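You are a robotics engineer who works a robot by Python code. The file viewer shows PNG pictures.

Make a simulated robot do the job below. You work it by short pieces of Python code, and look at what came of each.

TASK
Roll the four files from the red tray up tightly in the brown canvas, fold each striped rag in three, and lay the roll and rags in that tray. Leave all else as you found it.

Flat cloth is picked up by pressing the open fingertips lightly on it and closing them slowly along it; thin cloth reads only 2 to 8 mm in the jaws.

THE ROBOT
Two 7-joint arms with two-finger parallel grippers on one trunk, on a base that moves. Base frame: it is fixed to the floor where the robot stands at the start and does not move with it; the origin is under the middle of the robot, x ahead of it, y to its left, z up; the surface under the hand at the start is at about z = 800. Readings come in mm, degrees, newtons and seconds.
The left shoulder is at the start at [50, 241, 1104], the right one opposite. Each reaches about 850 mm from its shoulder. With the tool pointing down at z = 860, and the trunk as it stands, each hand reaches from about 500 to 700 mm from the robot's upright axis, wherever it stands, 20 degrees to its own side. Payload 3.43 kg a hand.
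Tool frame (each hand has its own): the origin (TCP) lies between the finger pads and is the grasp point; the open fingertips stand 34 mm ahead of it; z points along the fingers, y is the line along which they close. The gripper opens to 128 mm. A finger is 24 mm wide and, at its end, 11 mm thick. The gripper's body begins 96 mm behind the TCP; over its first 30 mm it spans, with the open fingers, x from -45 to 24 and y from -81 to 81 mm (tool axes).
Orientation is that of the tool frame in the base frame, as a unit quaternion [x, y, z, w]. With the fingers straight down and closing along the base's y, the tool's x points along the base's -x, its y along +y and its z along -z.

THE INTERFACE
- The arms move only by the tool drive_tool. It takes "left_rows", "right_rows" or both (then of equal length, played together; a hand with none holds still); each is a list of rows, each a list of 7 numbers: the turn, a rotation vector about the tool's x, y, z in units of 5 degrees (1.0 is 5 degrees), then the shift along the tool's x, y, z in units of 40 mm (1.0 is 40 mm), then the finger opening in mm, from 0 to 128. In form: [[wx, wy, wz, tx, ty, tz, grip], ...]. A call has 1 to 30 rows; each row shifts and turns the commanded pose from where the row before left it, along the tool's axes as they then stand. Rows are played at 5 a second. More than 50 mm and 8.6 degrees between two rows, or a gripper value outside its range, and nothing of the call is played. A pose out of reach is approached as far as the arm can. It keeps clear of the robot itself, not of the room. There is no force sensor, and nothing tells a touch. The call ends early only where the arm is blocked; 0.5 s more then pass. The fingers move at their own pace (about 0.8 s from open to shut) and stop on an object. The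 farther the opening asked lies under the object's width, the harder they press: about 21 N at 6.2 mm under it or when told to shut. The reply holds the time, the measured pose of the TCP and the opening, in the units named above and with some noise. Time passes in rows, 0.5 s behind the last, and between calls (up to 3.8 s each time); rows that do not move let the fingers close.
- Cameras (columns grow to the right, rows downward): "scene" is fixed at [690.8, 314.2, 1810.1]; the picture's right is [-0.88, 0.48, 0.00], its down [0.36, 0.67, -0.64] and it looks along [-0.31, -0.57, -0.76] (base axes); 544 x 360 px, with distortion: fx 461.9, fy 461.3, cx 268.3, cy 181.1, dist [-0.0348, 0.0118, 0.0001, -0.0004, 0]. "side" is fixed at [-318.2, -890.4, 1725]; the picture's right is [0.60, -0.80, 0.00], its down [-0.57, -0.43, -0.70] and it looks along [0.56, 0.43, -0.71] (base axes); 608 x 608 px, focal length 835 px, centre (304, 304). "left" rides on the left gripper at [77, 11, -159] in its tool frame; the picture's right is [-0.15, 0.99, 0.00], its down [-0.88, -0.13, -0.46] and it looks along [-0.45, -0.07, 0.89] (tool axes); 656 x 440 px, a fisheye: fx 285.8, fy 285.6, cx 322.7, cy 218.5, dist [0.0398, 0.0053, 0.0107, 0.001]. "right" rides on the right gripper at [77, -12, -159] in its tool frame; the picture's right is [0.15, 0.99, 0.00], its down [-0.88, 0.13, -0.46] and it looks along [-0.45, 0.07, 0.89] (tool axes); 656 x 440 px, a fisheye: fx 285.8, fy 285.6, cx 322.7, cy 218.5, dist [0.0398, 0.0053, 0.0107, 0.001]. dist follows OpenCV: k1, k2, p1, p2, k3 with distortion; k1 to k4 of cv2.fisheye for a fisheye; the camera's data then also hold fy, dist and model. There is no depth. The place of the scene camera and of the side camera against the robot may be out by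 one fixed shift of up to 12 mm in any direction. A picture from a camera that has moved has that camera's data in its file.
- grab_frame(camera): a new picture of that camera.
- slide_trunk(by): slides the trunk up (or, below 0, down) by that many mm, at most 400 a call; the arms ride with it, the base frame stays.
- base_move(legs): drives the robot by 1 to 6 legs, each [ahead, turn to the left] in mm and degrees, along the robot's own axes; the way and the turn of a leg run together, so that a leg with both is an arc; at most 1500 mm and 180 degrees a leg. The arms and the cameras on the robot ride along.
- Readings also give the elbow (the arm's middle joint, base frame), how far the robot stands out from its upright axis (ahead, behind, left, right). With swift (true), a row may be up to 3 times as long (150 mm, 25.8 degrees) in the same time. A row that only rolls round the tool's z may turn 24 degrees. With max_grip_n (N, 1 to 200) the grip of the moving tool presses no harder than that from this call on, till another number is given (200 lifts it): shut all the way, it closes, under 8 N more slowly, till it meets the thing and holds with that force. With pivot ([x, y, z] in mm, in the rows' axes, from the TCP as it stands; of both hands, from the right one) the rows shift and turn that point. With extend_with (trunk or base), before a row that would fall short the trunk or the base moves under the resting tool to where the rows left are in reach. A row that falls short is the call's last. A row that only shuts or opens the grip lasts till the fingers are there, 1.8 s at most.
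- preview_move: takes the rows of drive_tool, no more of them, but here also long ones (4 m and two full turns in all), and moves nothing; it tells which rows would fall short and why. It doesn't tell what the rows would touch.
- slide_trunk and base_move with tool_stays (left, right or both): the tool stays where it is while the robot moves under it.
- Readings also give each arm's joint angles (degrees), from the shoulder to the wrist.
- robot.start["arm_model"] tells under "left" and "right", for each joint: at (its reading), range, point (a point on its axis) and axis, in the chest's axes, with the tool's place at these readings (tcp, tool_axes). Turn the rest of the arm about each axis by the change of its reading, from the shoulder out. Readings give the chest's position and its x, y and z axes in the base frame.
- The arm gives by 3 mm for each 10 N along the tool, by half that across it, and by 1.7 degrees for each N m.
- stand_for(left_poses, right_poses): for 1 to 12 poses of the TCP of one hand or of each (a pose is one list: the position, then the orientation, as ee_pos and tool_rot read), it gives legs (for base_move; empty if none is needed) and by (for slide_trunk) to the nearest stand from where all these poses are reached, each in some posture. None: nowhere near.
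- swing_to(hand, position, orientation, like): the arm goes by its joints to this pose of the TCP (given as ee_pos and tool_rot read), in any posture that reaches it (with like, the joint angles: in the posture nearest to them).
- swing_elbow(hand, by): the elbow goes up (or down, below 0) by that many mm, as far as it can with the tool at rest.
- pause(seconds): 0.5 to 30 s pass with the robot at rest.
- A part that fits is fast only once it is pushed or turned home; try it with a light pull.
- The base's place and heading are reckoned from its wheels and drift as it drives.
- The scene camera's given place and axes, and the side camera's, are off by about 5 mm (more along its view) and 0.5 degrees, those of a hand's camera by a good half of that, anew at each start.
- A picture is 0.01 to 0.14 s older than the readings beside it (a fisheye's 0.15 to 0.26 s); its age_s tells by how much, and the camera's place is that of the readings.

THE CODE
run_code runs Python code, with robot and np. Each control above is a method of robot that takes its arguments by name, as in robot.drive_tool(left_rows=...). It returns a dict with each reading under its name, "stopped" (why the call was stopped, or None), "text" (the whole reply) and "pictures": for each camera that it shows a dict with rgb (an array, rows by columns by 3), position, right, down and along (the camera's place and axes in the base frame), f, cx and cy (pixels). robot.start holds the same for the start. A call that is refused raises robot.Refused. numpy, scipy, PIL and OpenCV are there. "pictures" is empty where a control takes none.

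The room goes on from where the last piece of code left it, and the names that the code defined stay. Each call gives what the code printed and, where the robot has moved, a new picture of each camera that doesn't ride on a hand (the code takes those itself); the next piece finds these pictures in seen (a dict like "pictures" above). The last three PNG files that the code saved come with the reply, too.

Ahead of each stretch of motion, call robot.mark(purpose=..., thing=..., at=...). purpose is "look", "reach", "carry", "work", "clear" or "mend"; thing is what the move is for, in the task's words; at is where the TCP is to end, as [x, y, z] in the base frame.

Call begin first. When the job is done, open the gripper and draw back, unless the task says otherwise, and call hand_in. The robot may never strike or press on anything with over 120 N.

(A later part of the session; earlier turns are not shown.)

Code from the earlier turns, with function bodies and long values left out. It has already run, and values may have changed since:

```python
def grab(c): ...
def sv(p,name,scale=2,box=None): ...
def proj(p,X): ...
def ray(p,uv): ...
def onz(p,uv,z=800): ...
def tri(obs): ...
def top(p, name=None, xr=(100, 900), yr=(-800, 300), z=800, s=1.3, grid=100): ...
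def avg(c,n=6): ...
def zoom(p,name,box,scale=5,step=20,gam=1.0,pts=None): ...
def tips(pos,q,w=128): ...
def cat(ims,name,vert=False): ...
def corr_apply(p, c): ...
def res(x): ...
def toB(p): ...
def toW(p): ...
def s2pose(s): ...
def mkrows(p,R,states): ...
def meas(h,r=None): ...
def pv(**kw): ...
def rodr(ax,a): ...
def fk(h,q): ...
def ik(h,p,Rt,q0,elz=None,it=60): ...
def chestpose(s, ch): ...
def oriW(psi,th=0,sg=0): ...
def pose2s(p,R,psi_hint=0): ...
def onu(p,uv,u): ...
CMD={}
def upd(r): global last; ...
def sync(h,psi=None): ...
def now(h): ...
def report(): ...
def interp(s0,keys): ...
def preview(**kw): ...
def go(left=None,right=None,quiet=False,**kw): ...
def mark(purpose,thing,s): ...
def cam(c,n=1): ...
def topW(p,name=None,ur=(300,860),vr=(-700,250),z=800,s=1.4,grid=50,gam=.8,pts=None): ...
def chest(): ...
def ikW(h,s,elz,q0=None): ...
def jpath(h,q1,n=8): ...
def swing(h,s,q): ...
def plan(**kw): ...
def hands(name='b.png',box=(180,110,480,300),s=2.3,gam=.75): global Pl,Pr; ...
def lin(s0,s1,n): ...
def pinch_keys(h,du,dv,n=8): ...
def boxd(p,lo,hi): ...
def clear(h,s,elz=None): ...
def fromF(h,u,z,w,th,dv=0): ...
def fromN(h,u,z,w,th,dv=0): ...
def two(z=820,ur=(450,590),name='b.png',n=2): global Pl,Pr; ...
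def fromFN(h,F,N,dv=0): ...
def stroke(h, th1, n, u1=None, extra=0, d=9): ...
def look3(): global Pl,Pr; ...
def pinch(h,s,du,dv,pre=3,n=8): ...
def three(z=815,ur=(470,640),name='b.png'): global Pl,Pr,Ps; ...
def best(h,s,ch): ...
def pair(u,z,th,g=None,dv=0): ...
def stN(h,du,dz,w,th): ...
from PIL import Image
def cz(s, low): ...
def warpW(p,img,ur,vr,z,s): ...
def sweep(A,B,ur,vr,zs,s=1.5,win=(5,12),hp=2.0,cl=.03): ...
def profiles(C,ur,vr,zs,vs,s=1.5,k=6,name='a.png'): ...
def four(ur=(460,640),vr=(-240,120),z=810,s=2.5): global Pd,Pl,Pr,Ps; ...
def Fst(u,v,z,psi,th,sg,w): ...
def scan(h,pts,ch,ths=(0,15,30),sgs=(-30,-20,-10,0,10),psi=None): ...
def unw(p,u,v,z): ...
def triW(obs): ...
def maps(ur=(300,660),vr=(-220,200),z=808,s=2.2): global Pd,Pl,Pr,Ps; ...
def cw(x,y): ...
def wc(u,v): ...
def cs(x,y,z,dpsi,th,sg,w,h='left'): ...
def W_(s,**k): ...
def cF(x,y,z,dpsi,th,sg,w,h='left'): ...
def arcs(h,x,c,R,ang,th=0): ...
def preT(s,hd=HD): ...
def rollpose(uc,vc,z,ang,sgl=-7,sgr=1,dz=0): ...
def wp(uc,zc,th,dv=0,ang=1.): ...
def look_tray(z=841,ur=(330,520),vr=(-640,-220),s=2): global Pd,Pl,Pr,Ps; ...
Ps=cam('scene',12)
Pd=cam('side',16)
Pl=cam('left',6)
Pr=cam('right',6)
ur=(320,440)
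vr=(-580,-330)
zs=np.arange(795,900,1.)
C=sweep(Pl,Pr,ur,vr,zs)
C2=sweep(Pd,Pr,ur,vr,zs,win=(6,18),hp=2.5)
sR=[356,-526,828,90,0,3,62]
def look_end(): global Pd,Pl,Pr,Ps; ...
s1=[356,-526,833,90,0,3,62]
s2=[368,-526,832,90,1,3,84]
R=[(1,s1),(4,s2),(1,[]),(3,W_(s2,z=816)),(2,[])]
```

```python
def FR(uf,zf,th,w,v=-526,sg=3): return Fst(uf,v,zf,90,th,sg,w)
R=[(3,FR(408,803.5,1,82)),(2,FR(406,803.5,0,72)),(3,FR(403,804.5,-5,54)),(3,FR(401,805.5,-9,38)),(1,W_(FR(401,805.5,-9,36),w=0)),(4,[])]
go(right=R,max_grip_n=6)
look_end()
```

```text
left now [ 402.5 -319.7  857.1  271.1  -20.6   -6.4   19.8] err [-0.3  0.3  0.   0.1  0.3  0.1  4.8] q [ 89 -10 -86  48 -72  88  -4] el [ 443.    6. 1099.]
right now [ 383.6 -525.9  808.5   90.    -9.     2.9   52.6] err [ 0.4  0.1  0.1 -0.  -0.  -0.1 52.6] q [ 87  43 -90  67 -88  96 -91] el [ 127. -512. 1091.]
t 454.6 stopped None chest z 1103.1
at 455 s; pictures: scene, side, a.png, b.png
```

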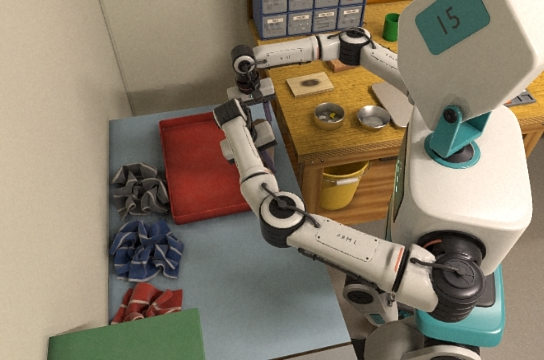

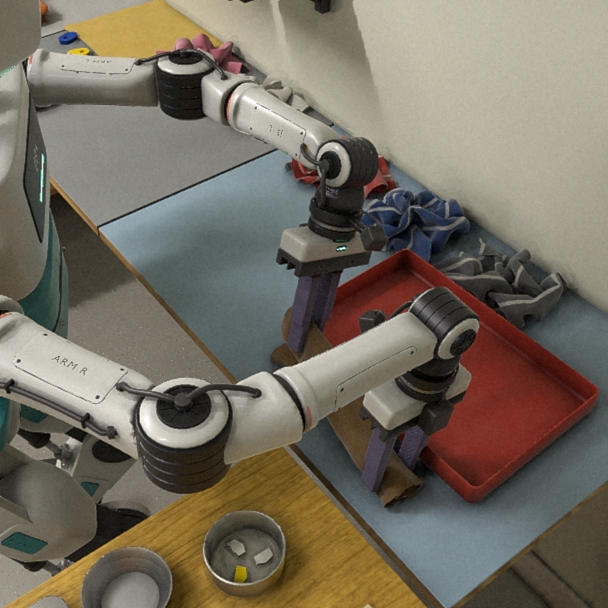

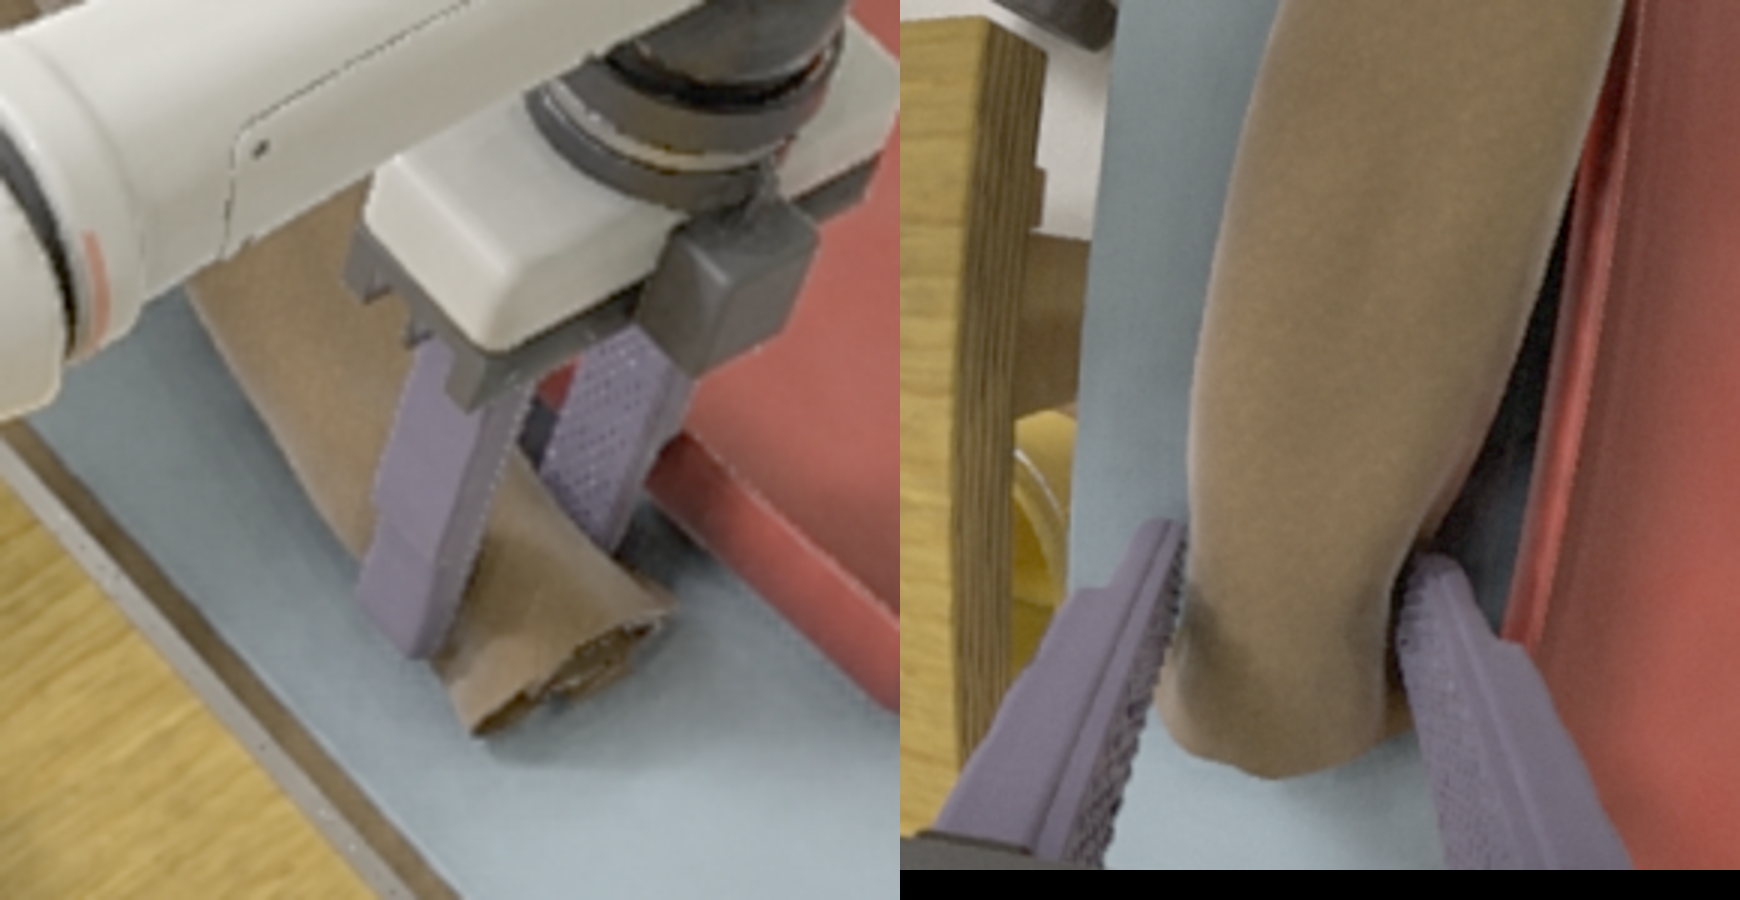

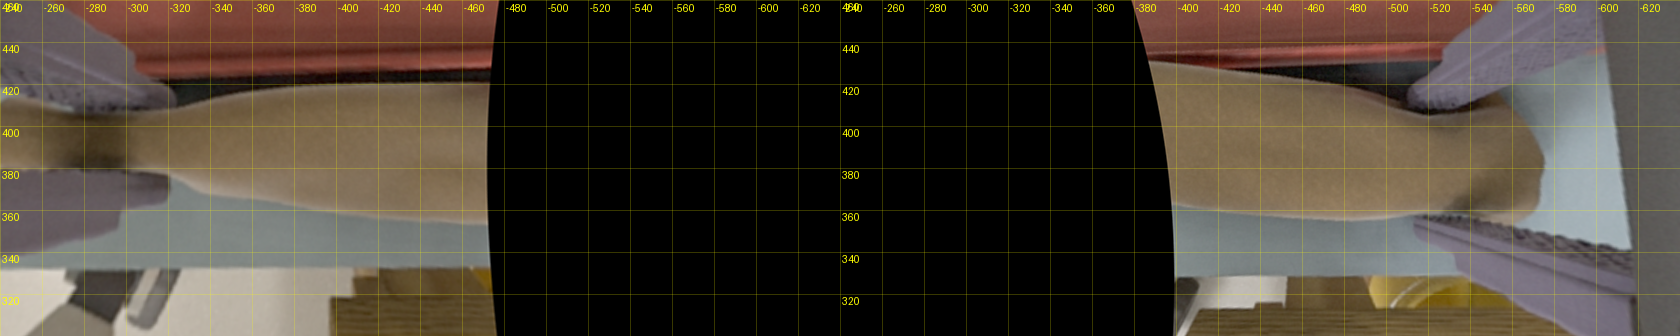

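```python
s=list(CMD['right'])
go(right=[(2,W_(s,dz=3,du=-1,th=-8)),(4,[])])
look_end()
```

```text
left now [ 402.3 -319.7  857.3  271.1  -20.5   -6.4   20. ] err [-0.5  0.3  0.2  0.1  0.4  0.   5. ] q [ 89 -10 -86  48 -72  88  -4] el [ 443.    6. 1099.]
right now [ 382.3 -525.4  811.9   90.1   -8.     2.9   36. ] err [ 0.1  0.6  0.6  0.1 -0.  -0.1 36. ] q [ 87  44 -90  69 -88  96 -91] el [ 121. -515. 1092.]
t 456.2 stopped None chest z 1103.2
at 456 s; pictures: scene, side, a.png, b.png
```

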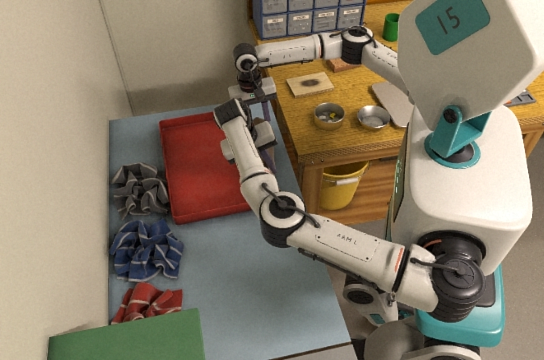

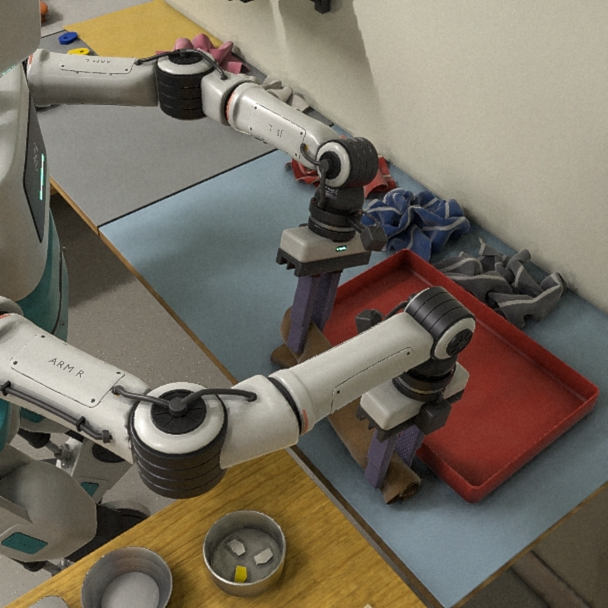

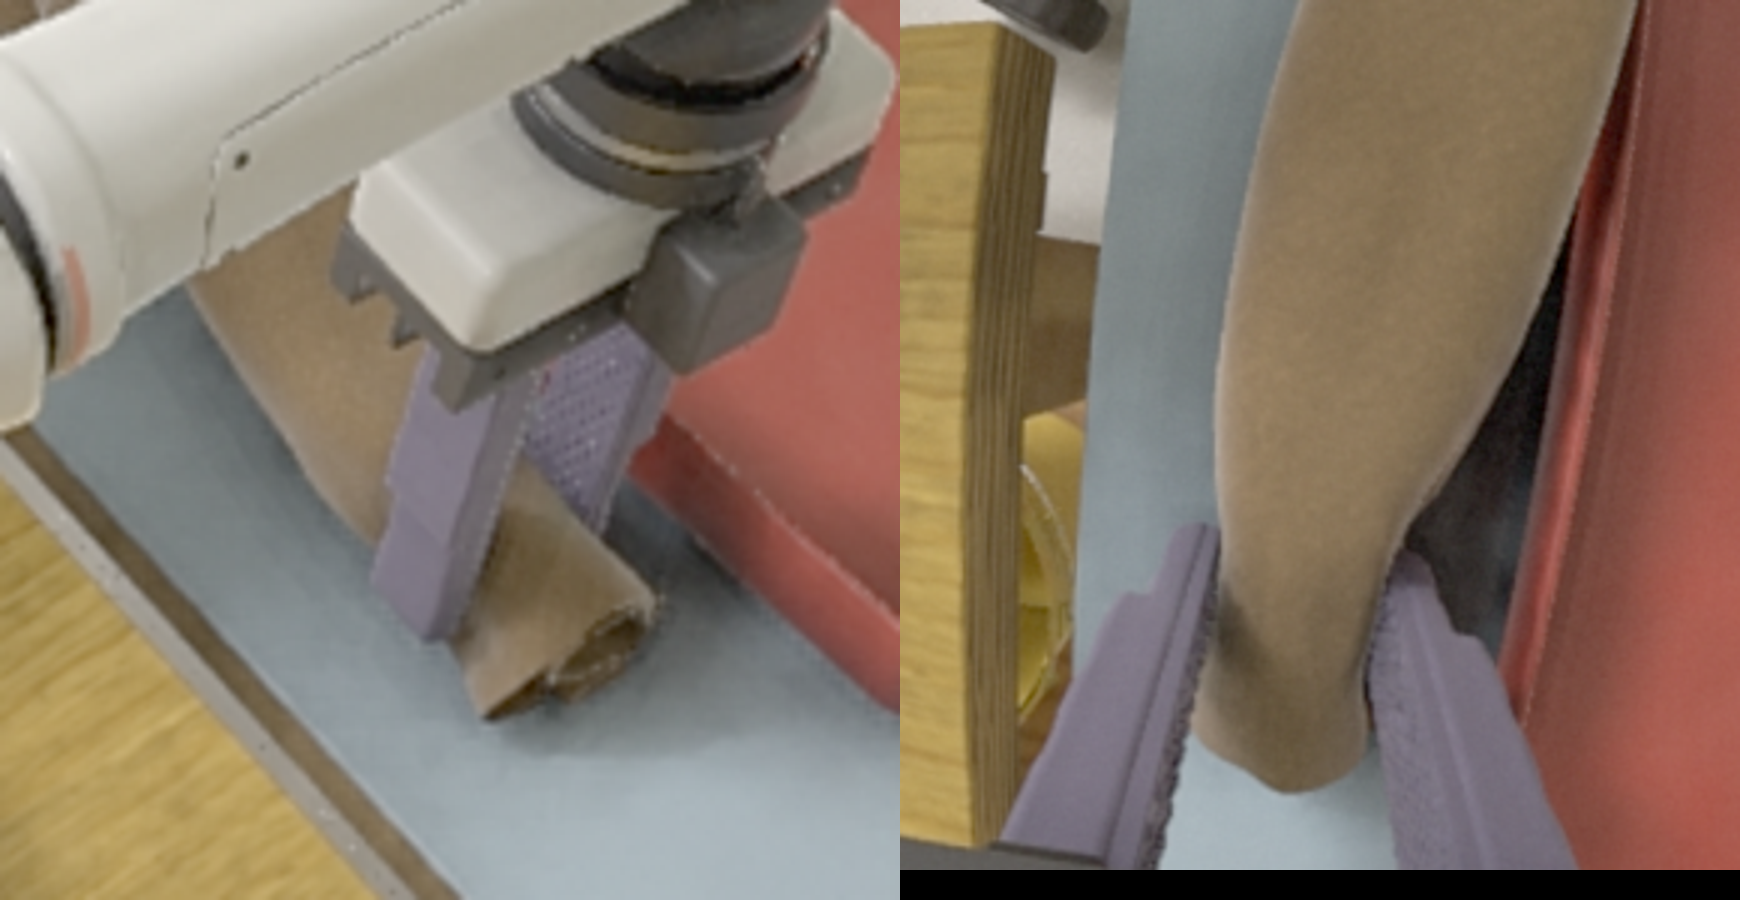

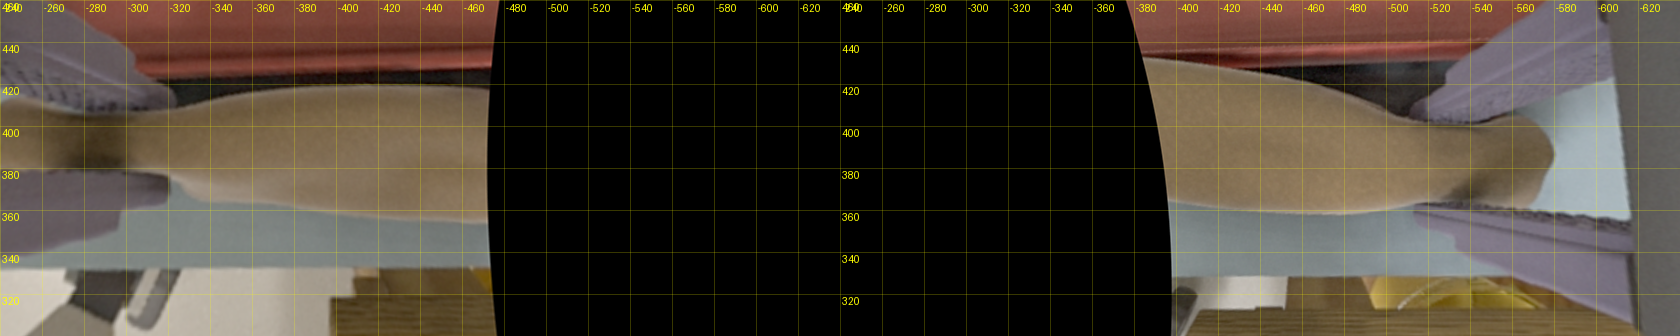

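```python
sl=list(CMD['left']); sr=list(CMD['right'])
mark('carry','canvas roll',[384,-530,880,90,-8,3])
L=[(3,W_(sl,w=0)),(5,[388,-320,878,270,-12,-6.5,0]),(2,[])]
R=[(3,W_(sr,z=822,v=-527)),(5,[385,-530,878,90,-8,2,0]),(2,[])]
go(left=L,right=R,max_grip_n=6)
Ps=cam('scene',10);Pd=cam('side',12);Pl=cam('left',4);Pr=cam('right',4)
cat([topW(p,None,ur=(320,720),vr=(-660,-220),z=841,s=2,grid=20,gam=.6) for p in(Pl,Pr)],'b.png',False)
cat([zoom(Ps,None,(155,85,305,235),6,0,.6),zoom(Pd,None,(250,290,480,520),3.9,0,.6)],'a.png')
```

```text
left now [ 388.5 -319.7  878.3  270.1  -12.1   -6.4   19.2] err [ 0.5  0.3  0.3  0.1 -0.1  0.1 19.2] q [ 94  -9 -88  59 -76  86   5] el [ 446.   10. 1124.]
right now [ 385.1 -529.8  878.4   90.1   -8.2    1.9   13.2] err [ 0.1  0.2  0.4  0.1 -0.2 -0.1 13.2] q [ 95  43 -90  68 -86 102 -91] el [ 125. -512. 1123.]
t 458.6 stopped None chest z 1102.8
at 459 s; pictures: scene, side, b.png, a.png
```

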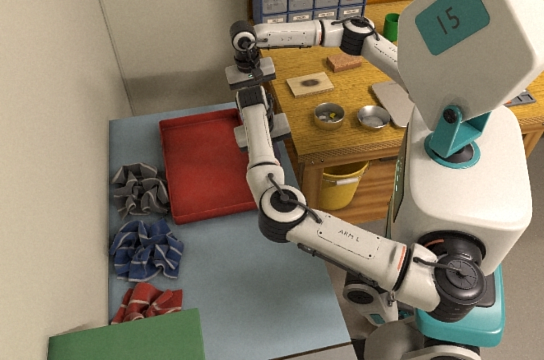

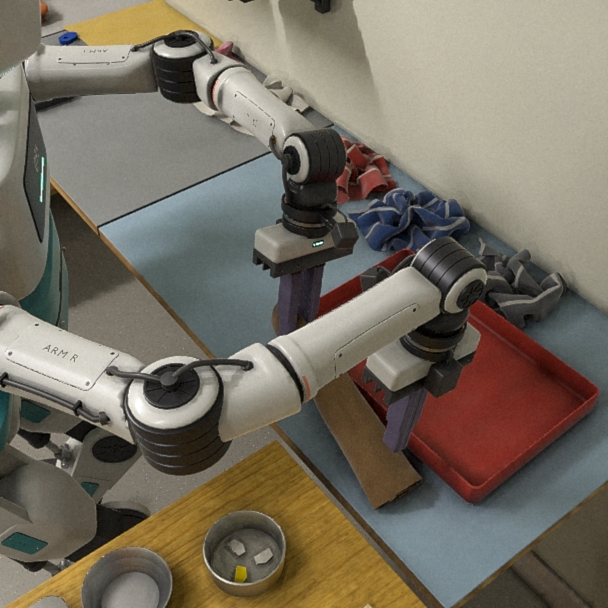

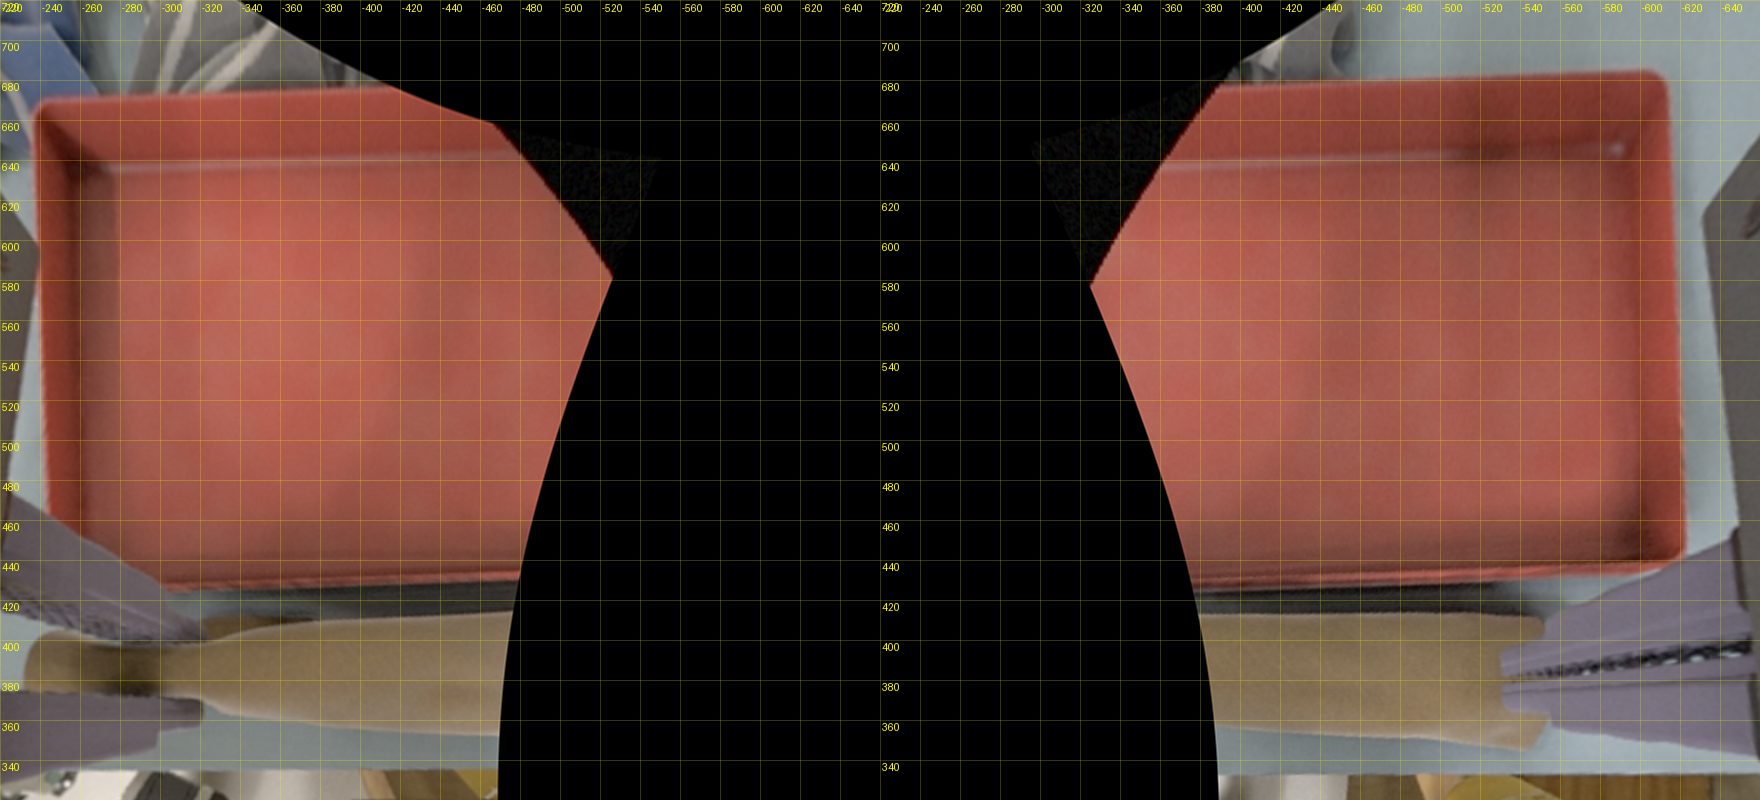

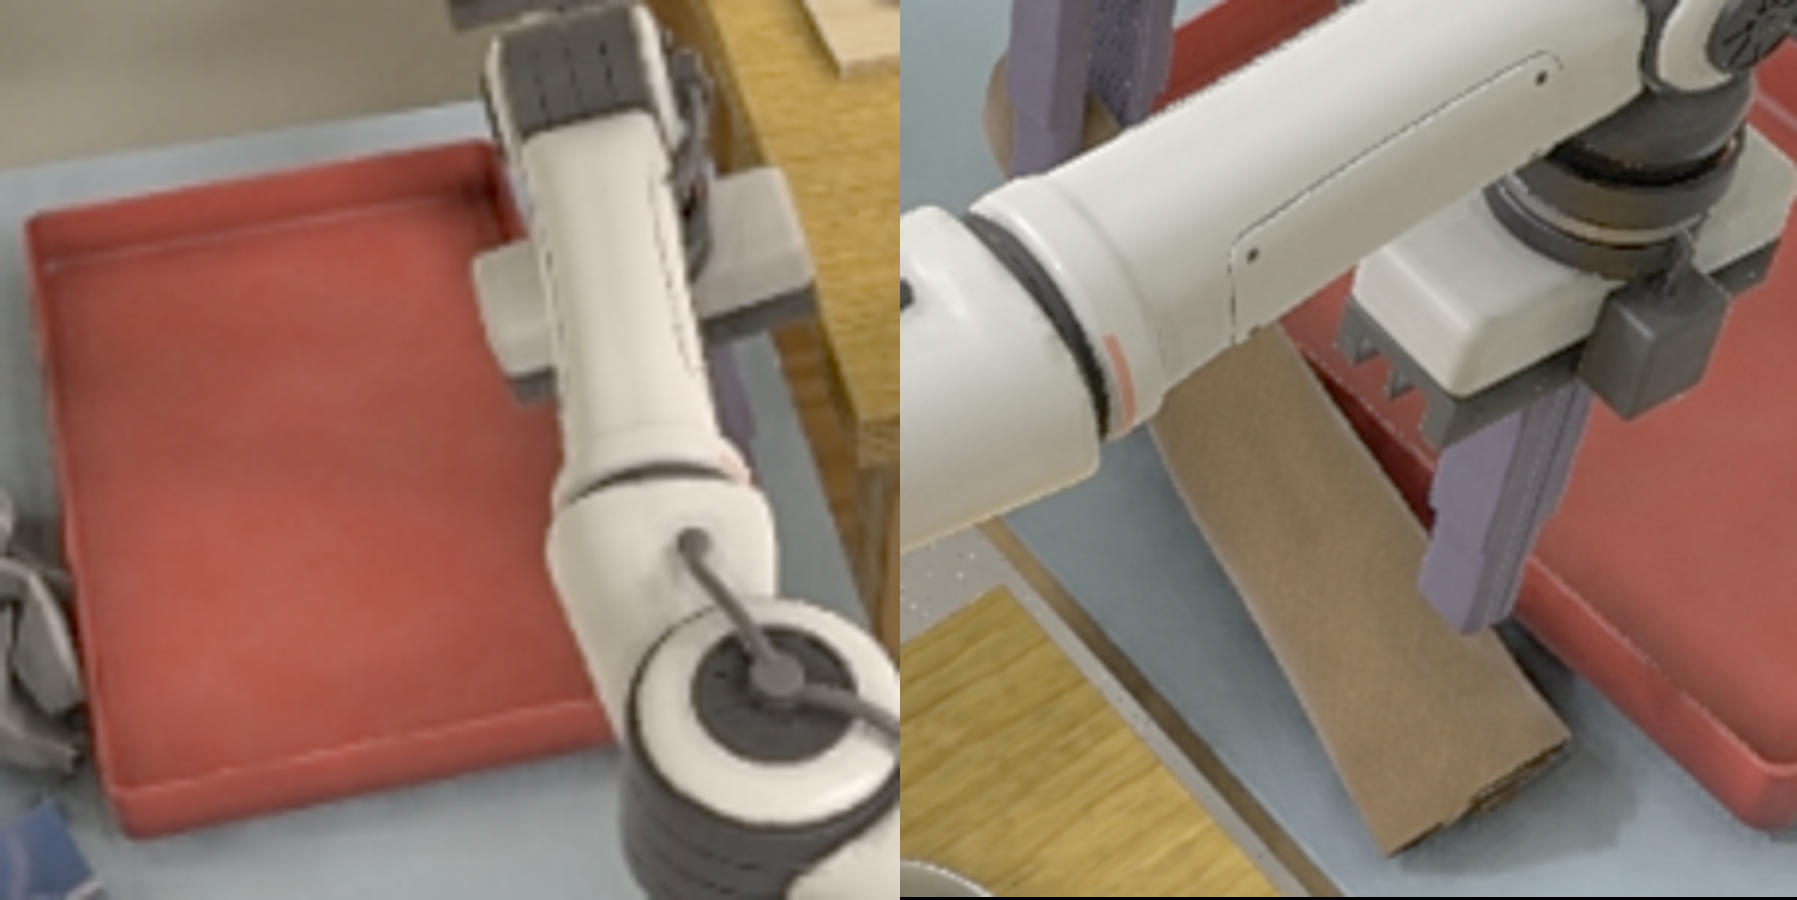

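```python
Pd=cam('side',16)
cat([zoom(Pd,None,(300,390,450,520),6.5,10,.55),zoom(Pr,None,(200,0,460,290),3,0,.6)],'a.png')
ur=(320,440);vr=(-580,-330);zs=np.arange(795,915,1.)
C=sweep(Pl,Pr,ur,vr,zs)
cat([profiles(C,ur,vr,zs,(v,),k=4,name=None) if False else (profiles(C,ur,vr,zs,(v,),k=4,name='t.png'),Image.open('t.png').copy())[1] for v in(-400,-425,-450,-468)],'b.png',False)
for n,px in [('near corner',(376.5,509)),('far corner',(421.5,480))]:
    print(n,[toW(onz(Pd,px,z)).round()[:2].tolist() for z in (802,812,822,832)])
topW(Pr,'c.png',ur=(320,460),vr=(-620,-380),z=815,s=4,grid=20,gam=.6)
```

```text
near corner [[342.0, -554.0], [337.0, -559.0], [333.0, -563.0], [329.0, -567.0]]
far corner [[415.0, -557.0], [410.0, -561.0], [405.0, -565.0], [400.0, -570.0]]
at 459 s; pictures: t.png, b.png, c.png
```

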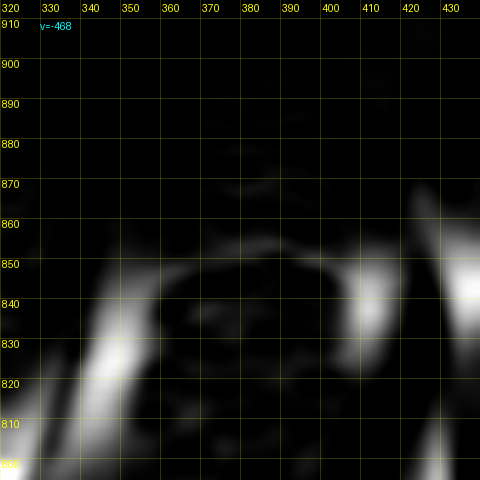

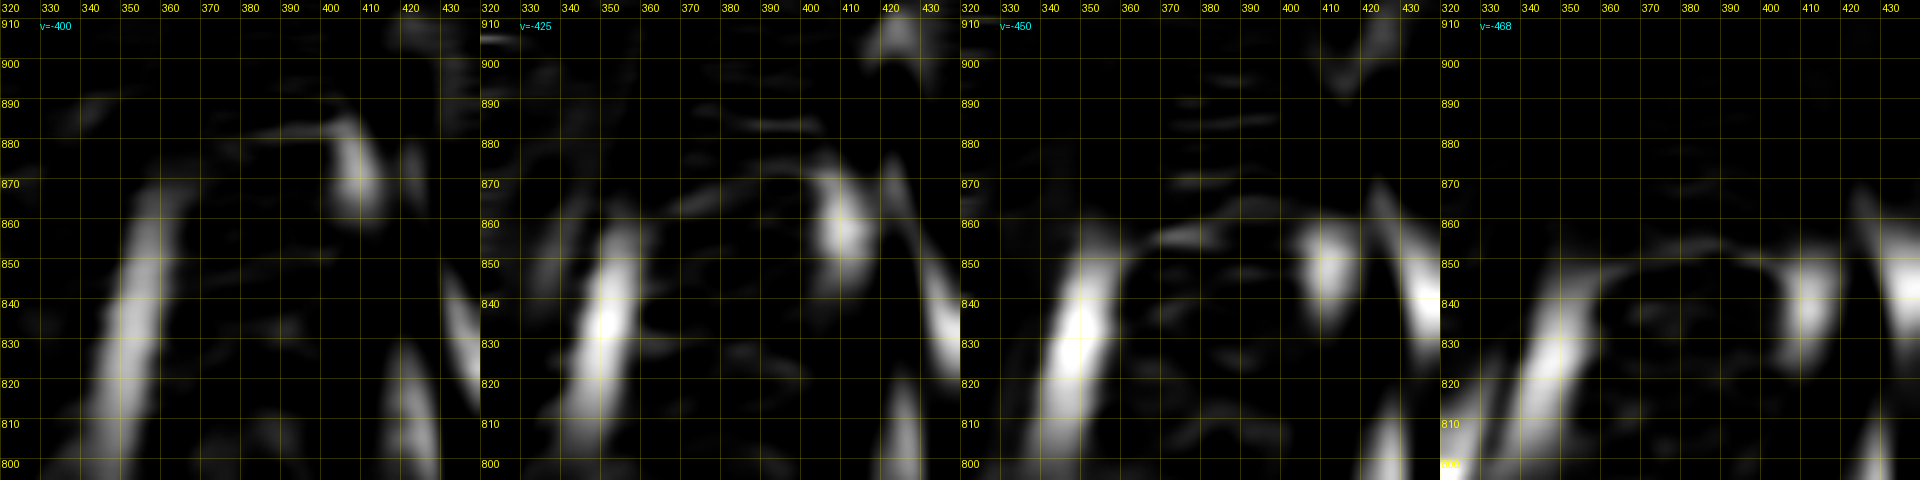

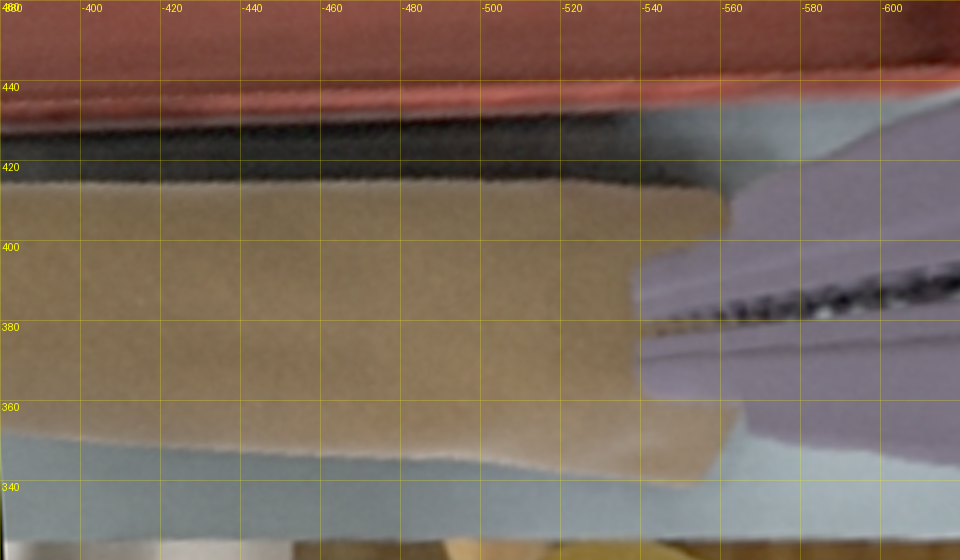

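```python
sR=[377,-511,804.8,90,2,12,79]; print(cz(sR,801))
sR[2]=round(cz(sR,801.3),1)
mark('mend','canvas roll, deeper grip on its right end',sR)
R=[(3,W_(sR,z=858,v=-520)),(3,W_(sR,z=825,v=-514)),(2,sR),(1,[])]+lin(sR,W_(sR,u=380,w=34,th=0,dz=-.8),8)+[(1,W_(sR,u=380,w=0,th=0,dz=-.8)),(4,[])]
preview(right=R)
go(right=R[:4],max_grip_n=200)
go(right=R[4:],max_grip_n=8)
look_end()
```

```text
805.2558450230758
22 rows: ['every row is in reach']
left now [ 388.3 -319.7  878.3  270.1  -12.1   -6.4   19.2] err [ 0.3  0.3  0.3  0.1 -0.1  0.1 19.2] q [ 94  -9 -88  59 -76  86   5] el [ 446.   10. 1123.]
right now [ 376.8 -510.   805.5   90.3    1.7   11.9   79.4] err [-0.2  1.  -0.1  0.3 -0.3 -0.1  0.4] q [ 84  54 -86  77 -81  87 -94] el [  70. -531. 1082.]
t 461.3 stopped None chest z 1102.8
left now [ 388.5 -319.6  878.3  270.1  -12.1   -6.5   18.8] err [ 0.5  0.4  0.3  0.1 -0.1  0.  18.8] q [ 94  -9 -88  59 -76  86   5] el [ 446.   11. 1123.]
right now [ 380.  -510.9  805.3   90.2   -0.1   12.    32.6] err [ 0.   0.1  0.5  0.2 -0.1 -0.  32.6] q [ 84  52 -86  74 -81  89 -94] el [  82. -528. 1082.]
t 465.4 stopped None chest z 1102.7
at 465 s; pictures: scene, side, a.png, b.png
```

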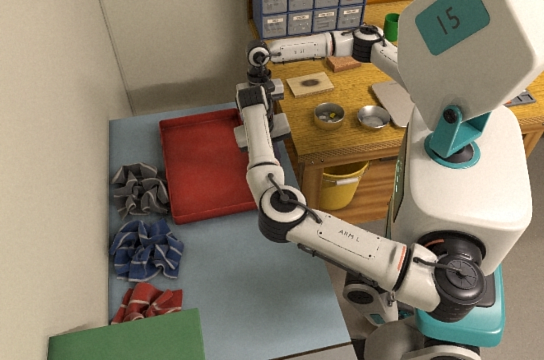

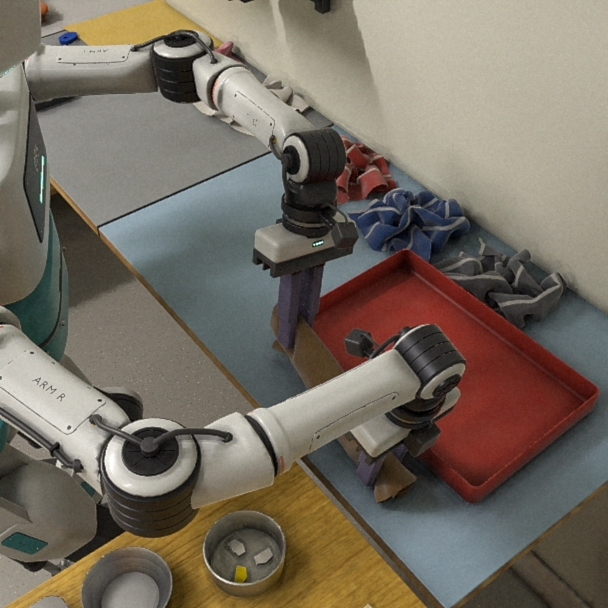

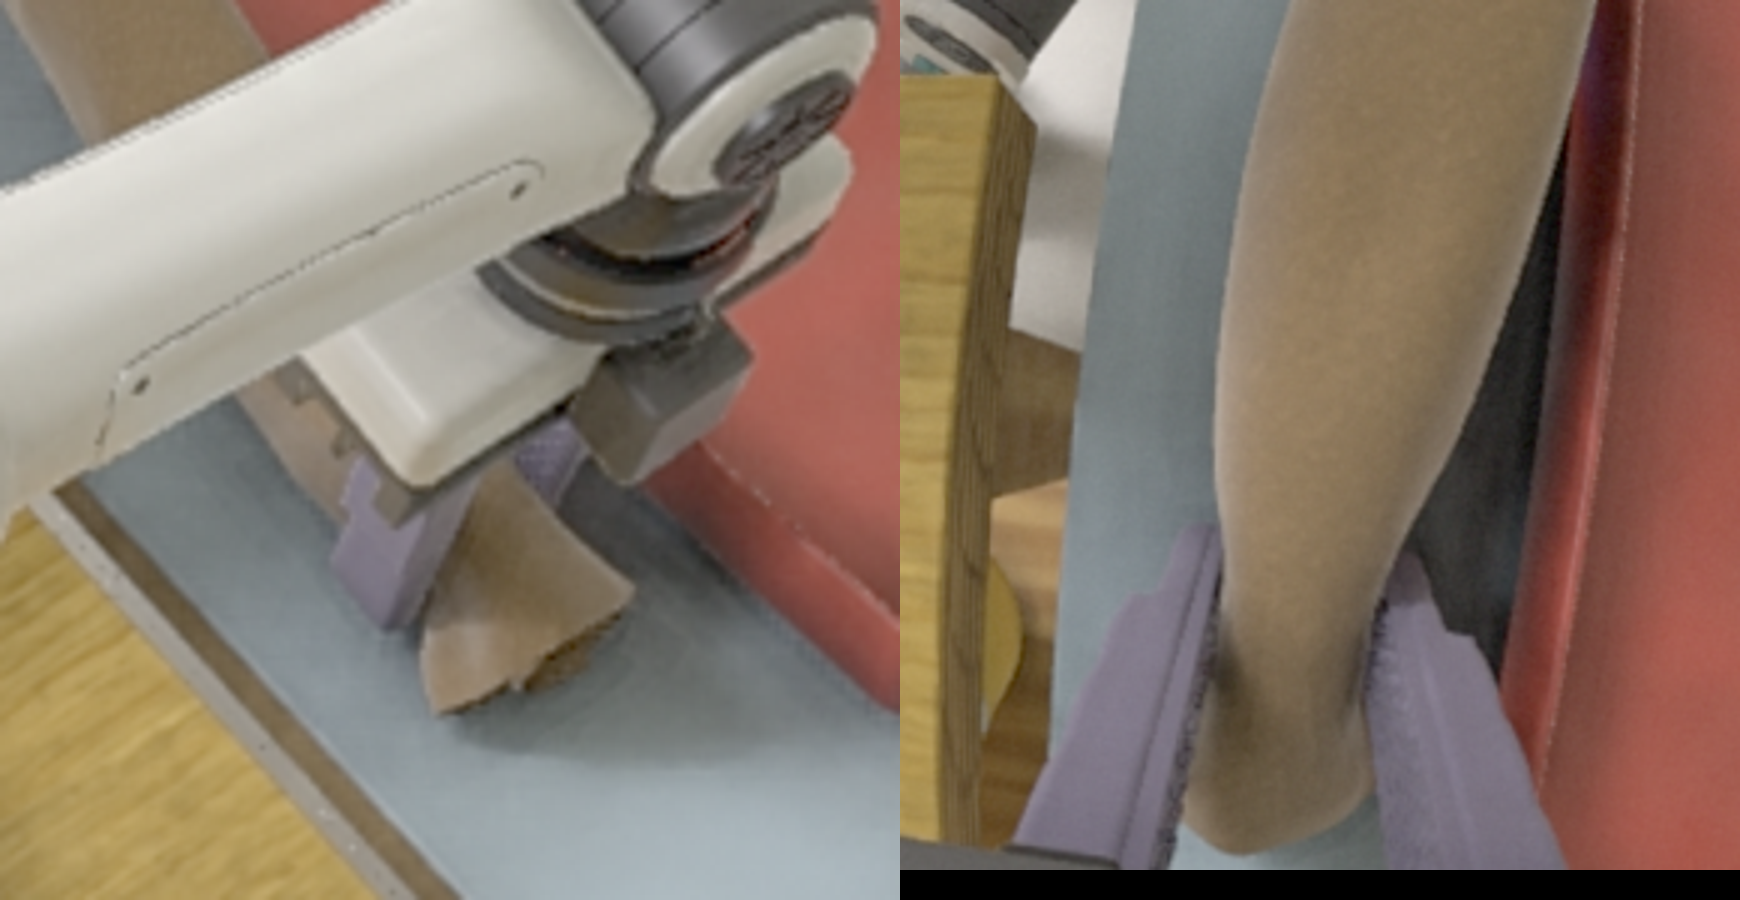

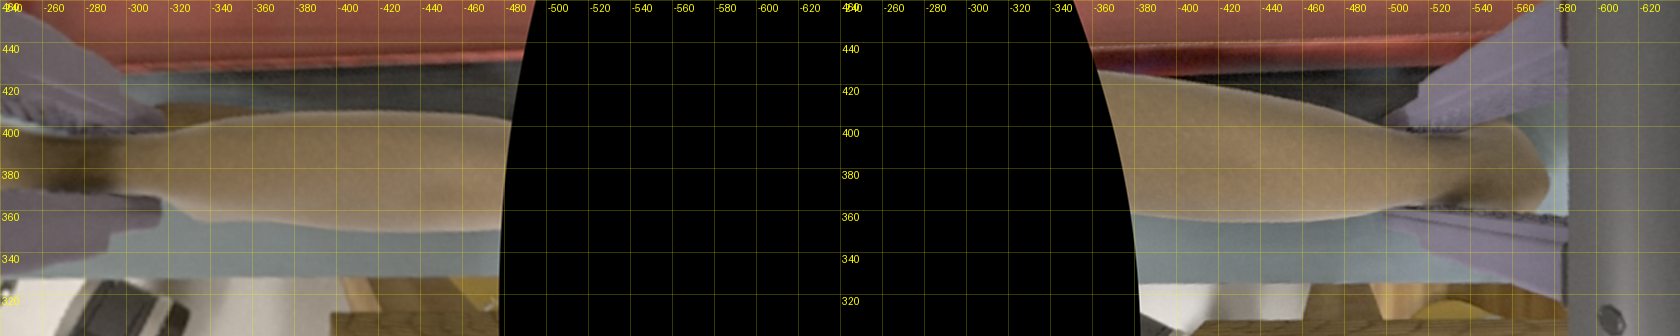

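```python
mark('carry','canvas roll',[382,-526,870,90,-4,2])
go(right=[(2,[380,-512,809,90,0,11.5,0]),(3,[380,-517,826,90,0,9,0]),(3,[])],max_grip_n=8)
look_end()
```

```text
left now [ 388.6 -319.8  878.3  270.3  -12.1   -6.5   19.2] err [ 0.6  0.2  0.3  0.3 -0.1 -0.  19.2] q [ 94  -9 -88  59 -76  86   5] el [ 446.   11. 1124.]
right now [ 380.2 -516.9  826.3   90.    -0.4    8.9   18.4] err [ 0.2  0.1  0.3  0.  -0.4 -0.1 18.4] q [ 87  52 -86  76 -83  91 -92] el [  82. -529. 1092.]
t 467.1 stopped None chest z 1102.7
at 471 s; pictures: scene, side, a.png, b.png
```

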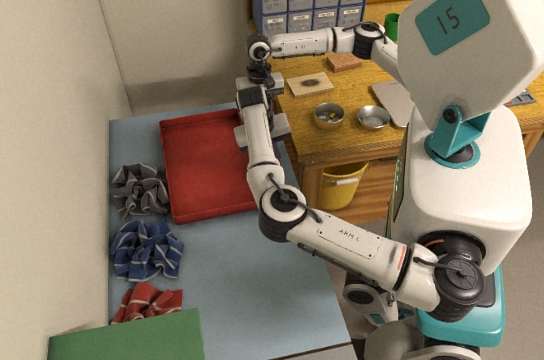

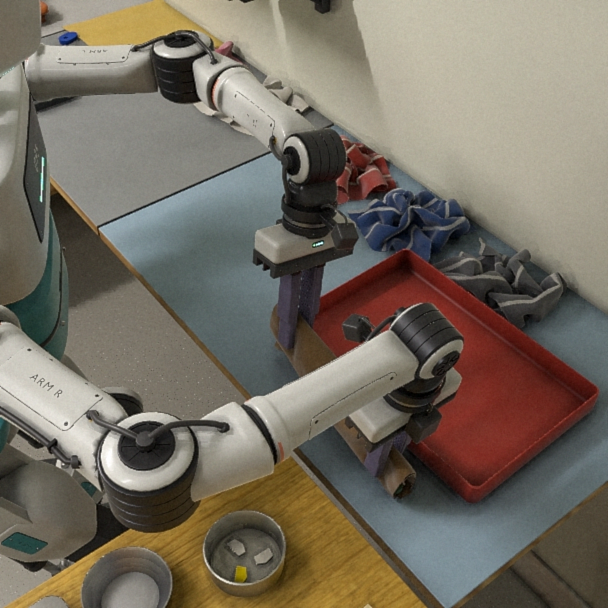

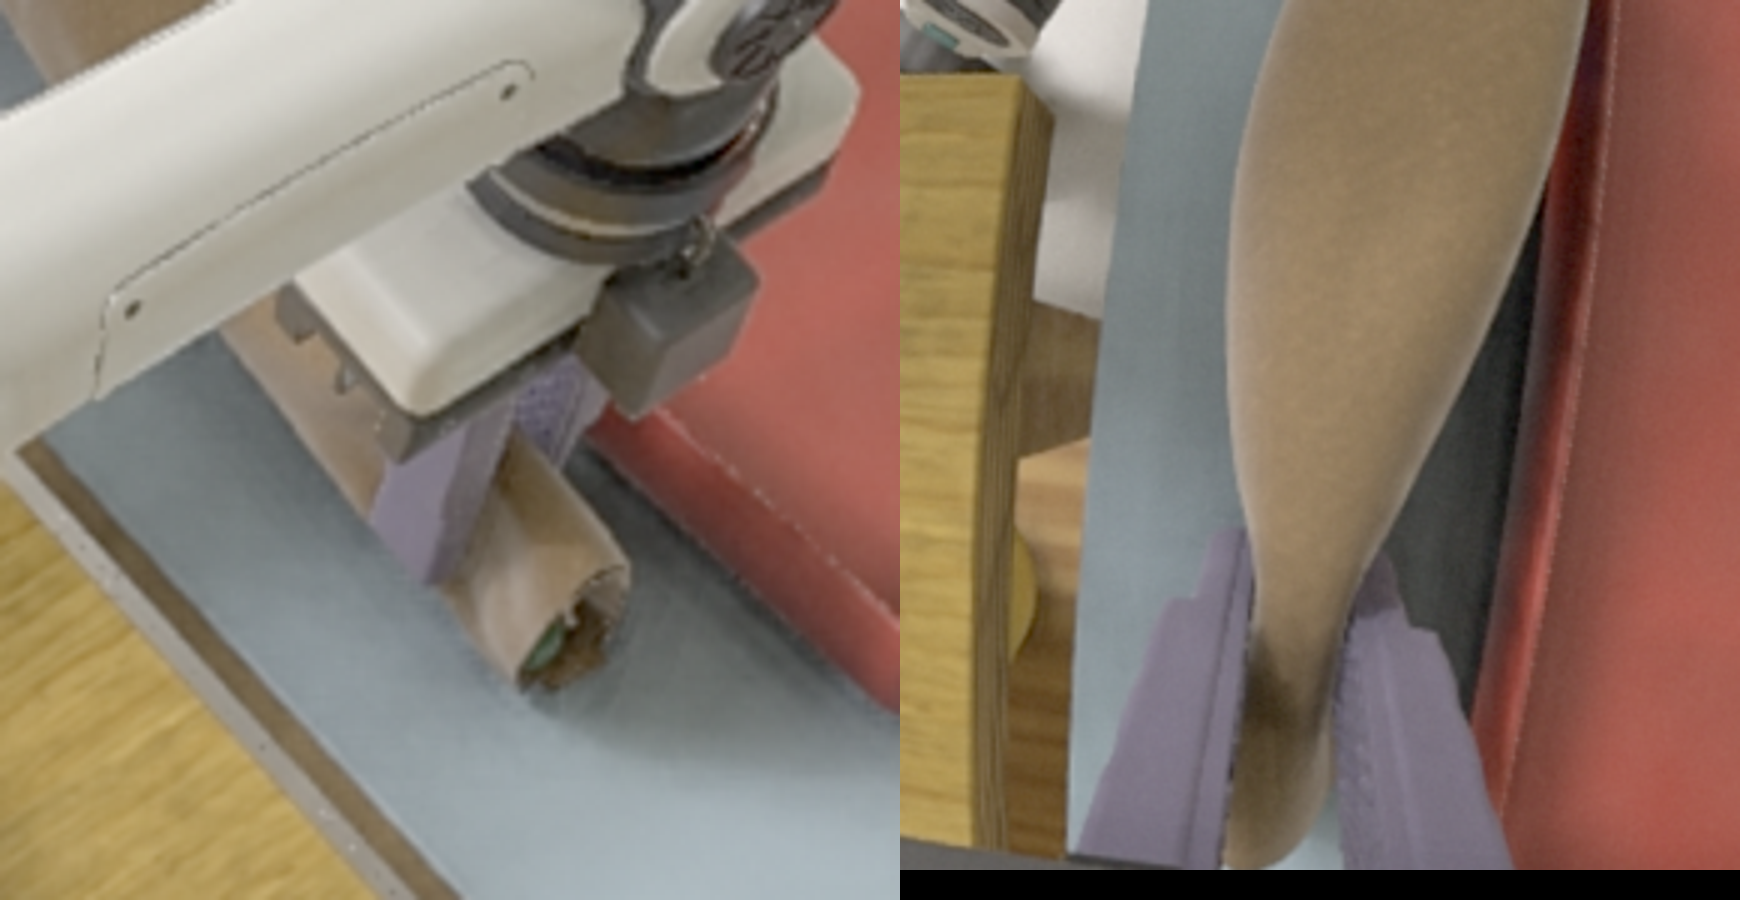

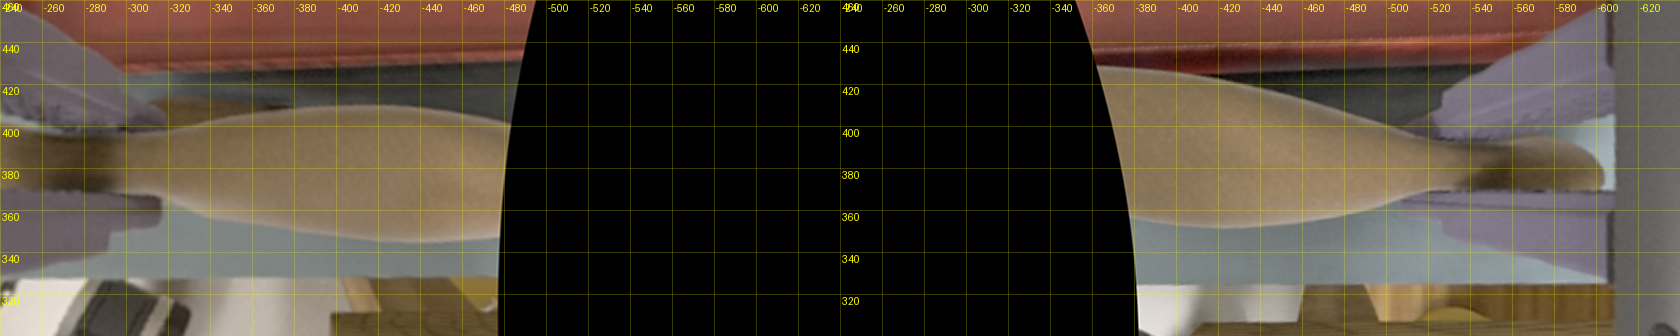

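```python
Pd=cam('side',20);Ps=cam('scene',10)
cat([zoom(Pd,None,(350,435,435,520),11,10,.5),zoom(Pd,None,(260,290,350,400),8.5,10,.55)],'a.png')
for n,px in [('G butt',(398.5,489.5)),('end bottom',(396,498)),('end top',(413,474))]:
    print(n,[toW(onz(Pd,px,z)).round()[:2].tolist() for z in (802,812,822,832,842,852)])
```

```text
G butt [[382.0, -550.0], [377.0, -554.0], [373.0, -558.0], [368.0, -563.0], [363.0, -567.0], [358.0, -571.0]]
end bottom [[372.0, -557.0], [367.0, -561.0], [362.0, -566.0], [357.0, -570.0], [353.0, -574.0], [348.0, -578.0]]
end top [[413.0, -544.0], [407.0, -548.0], [402.0, -552.0], [397.0, -557.0], [392.0, -561.0], [387.0, -565.0]]
at 480 s; pictures: a.png
```

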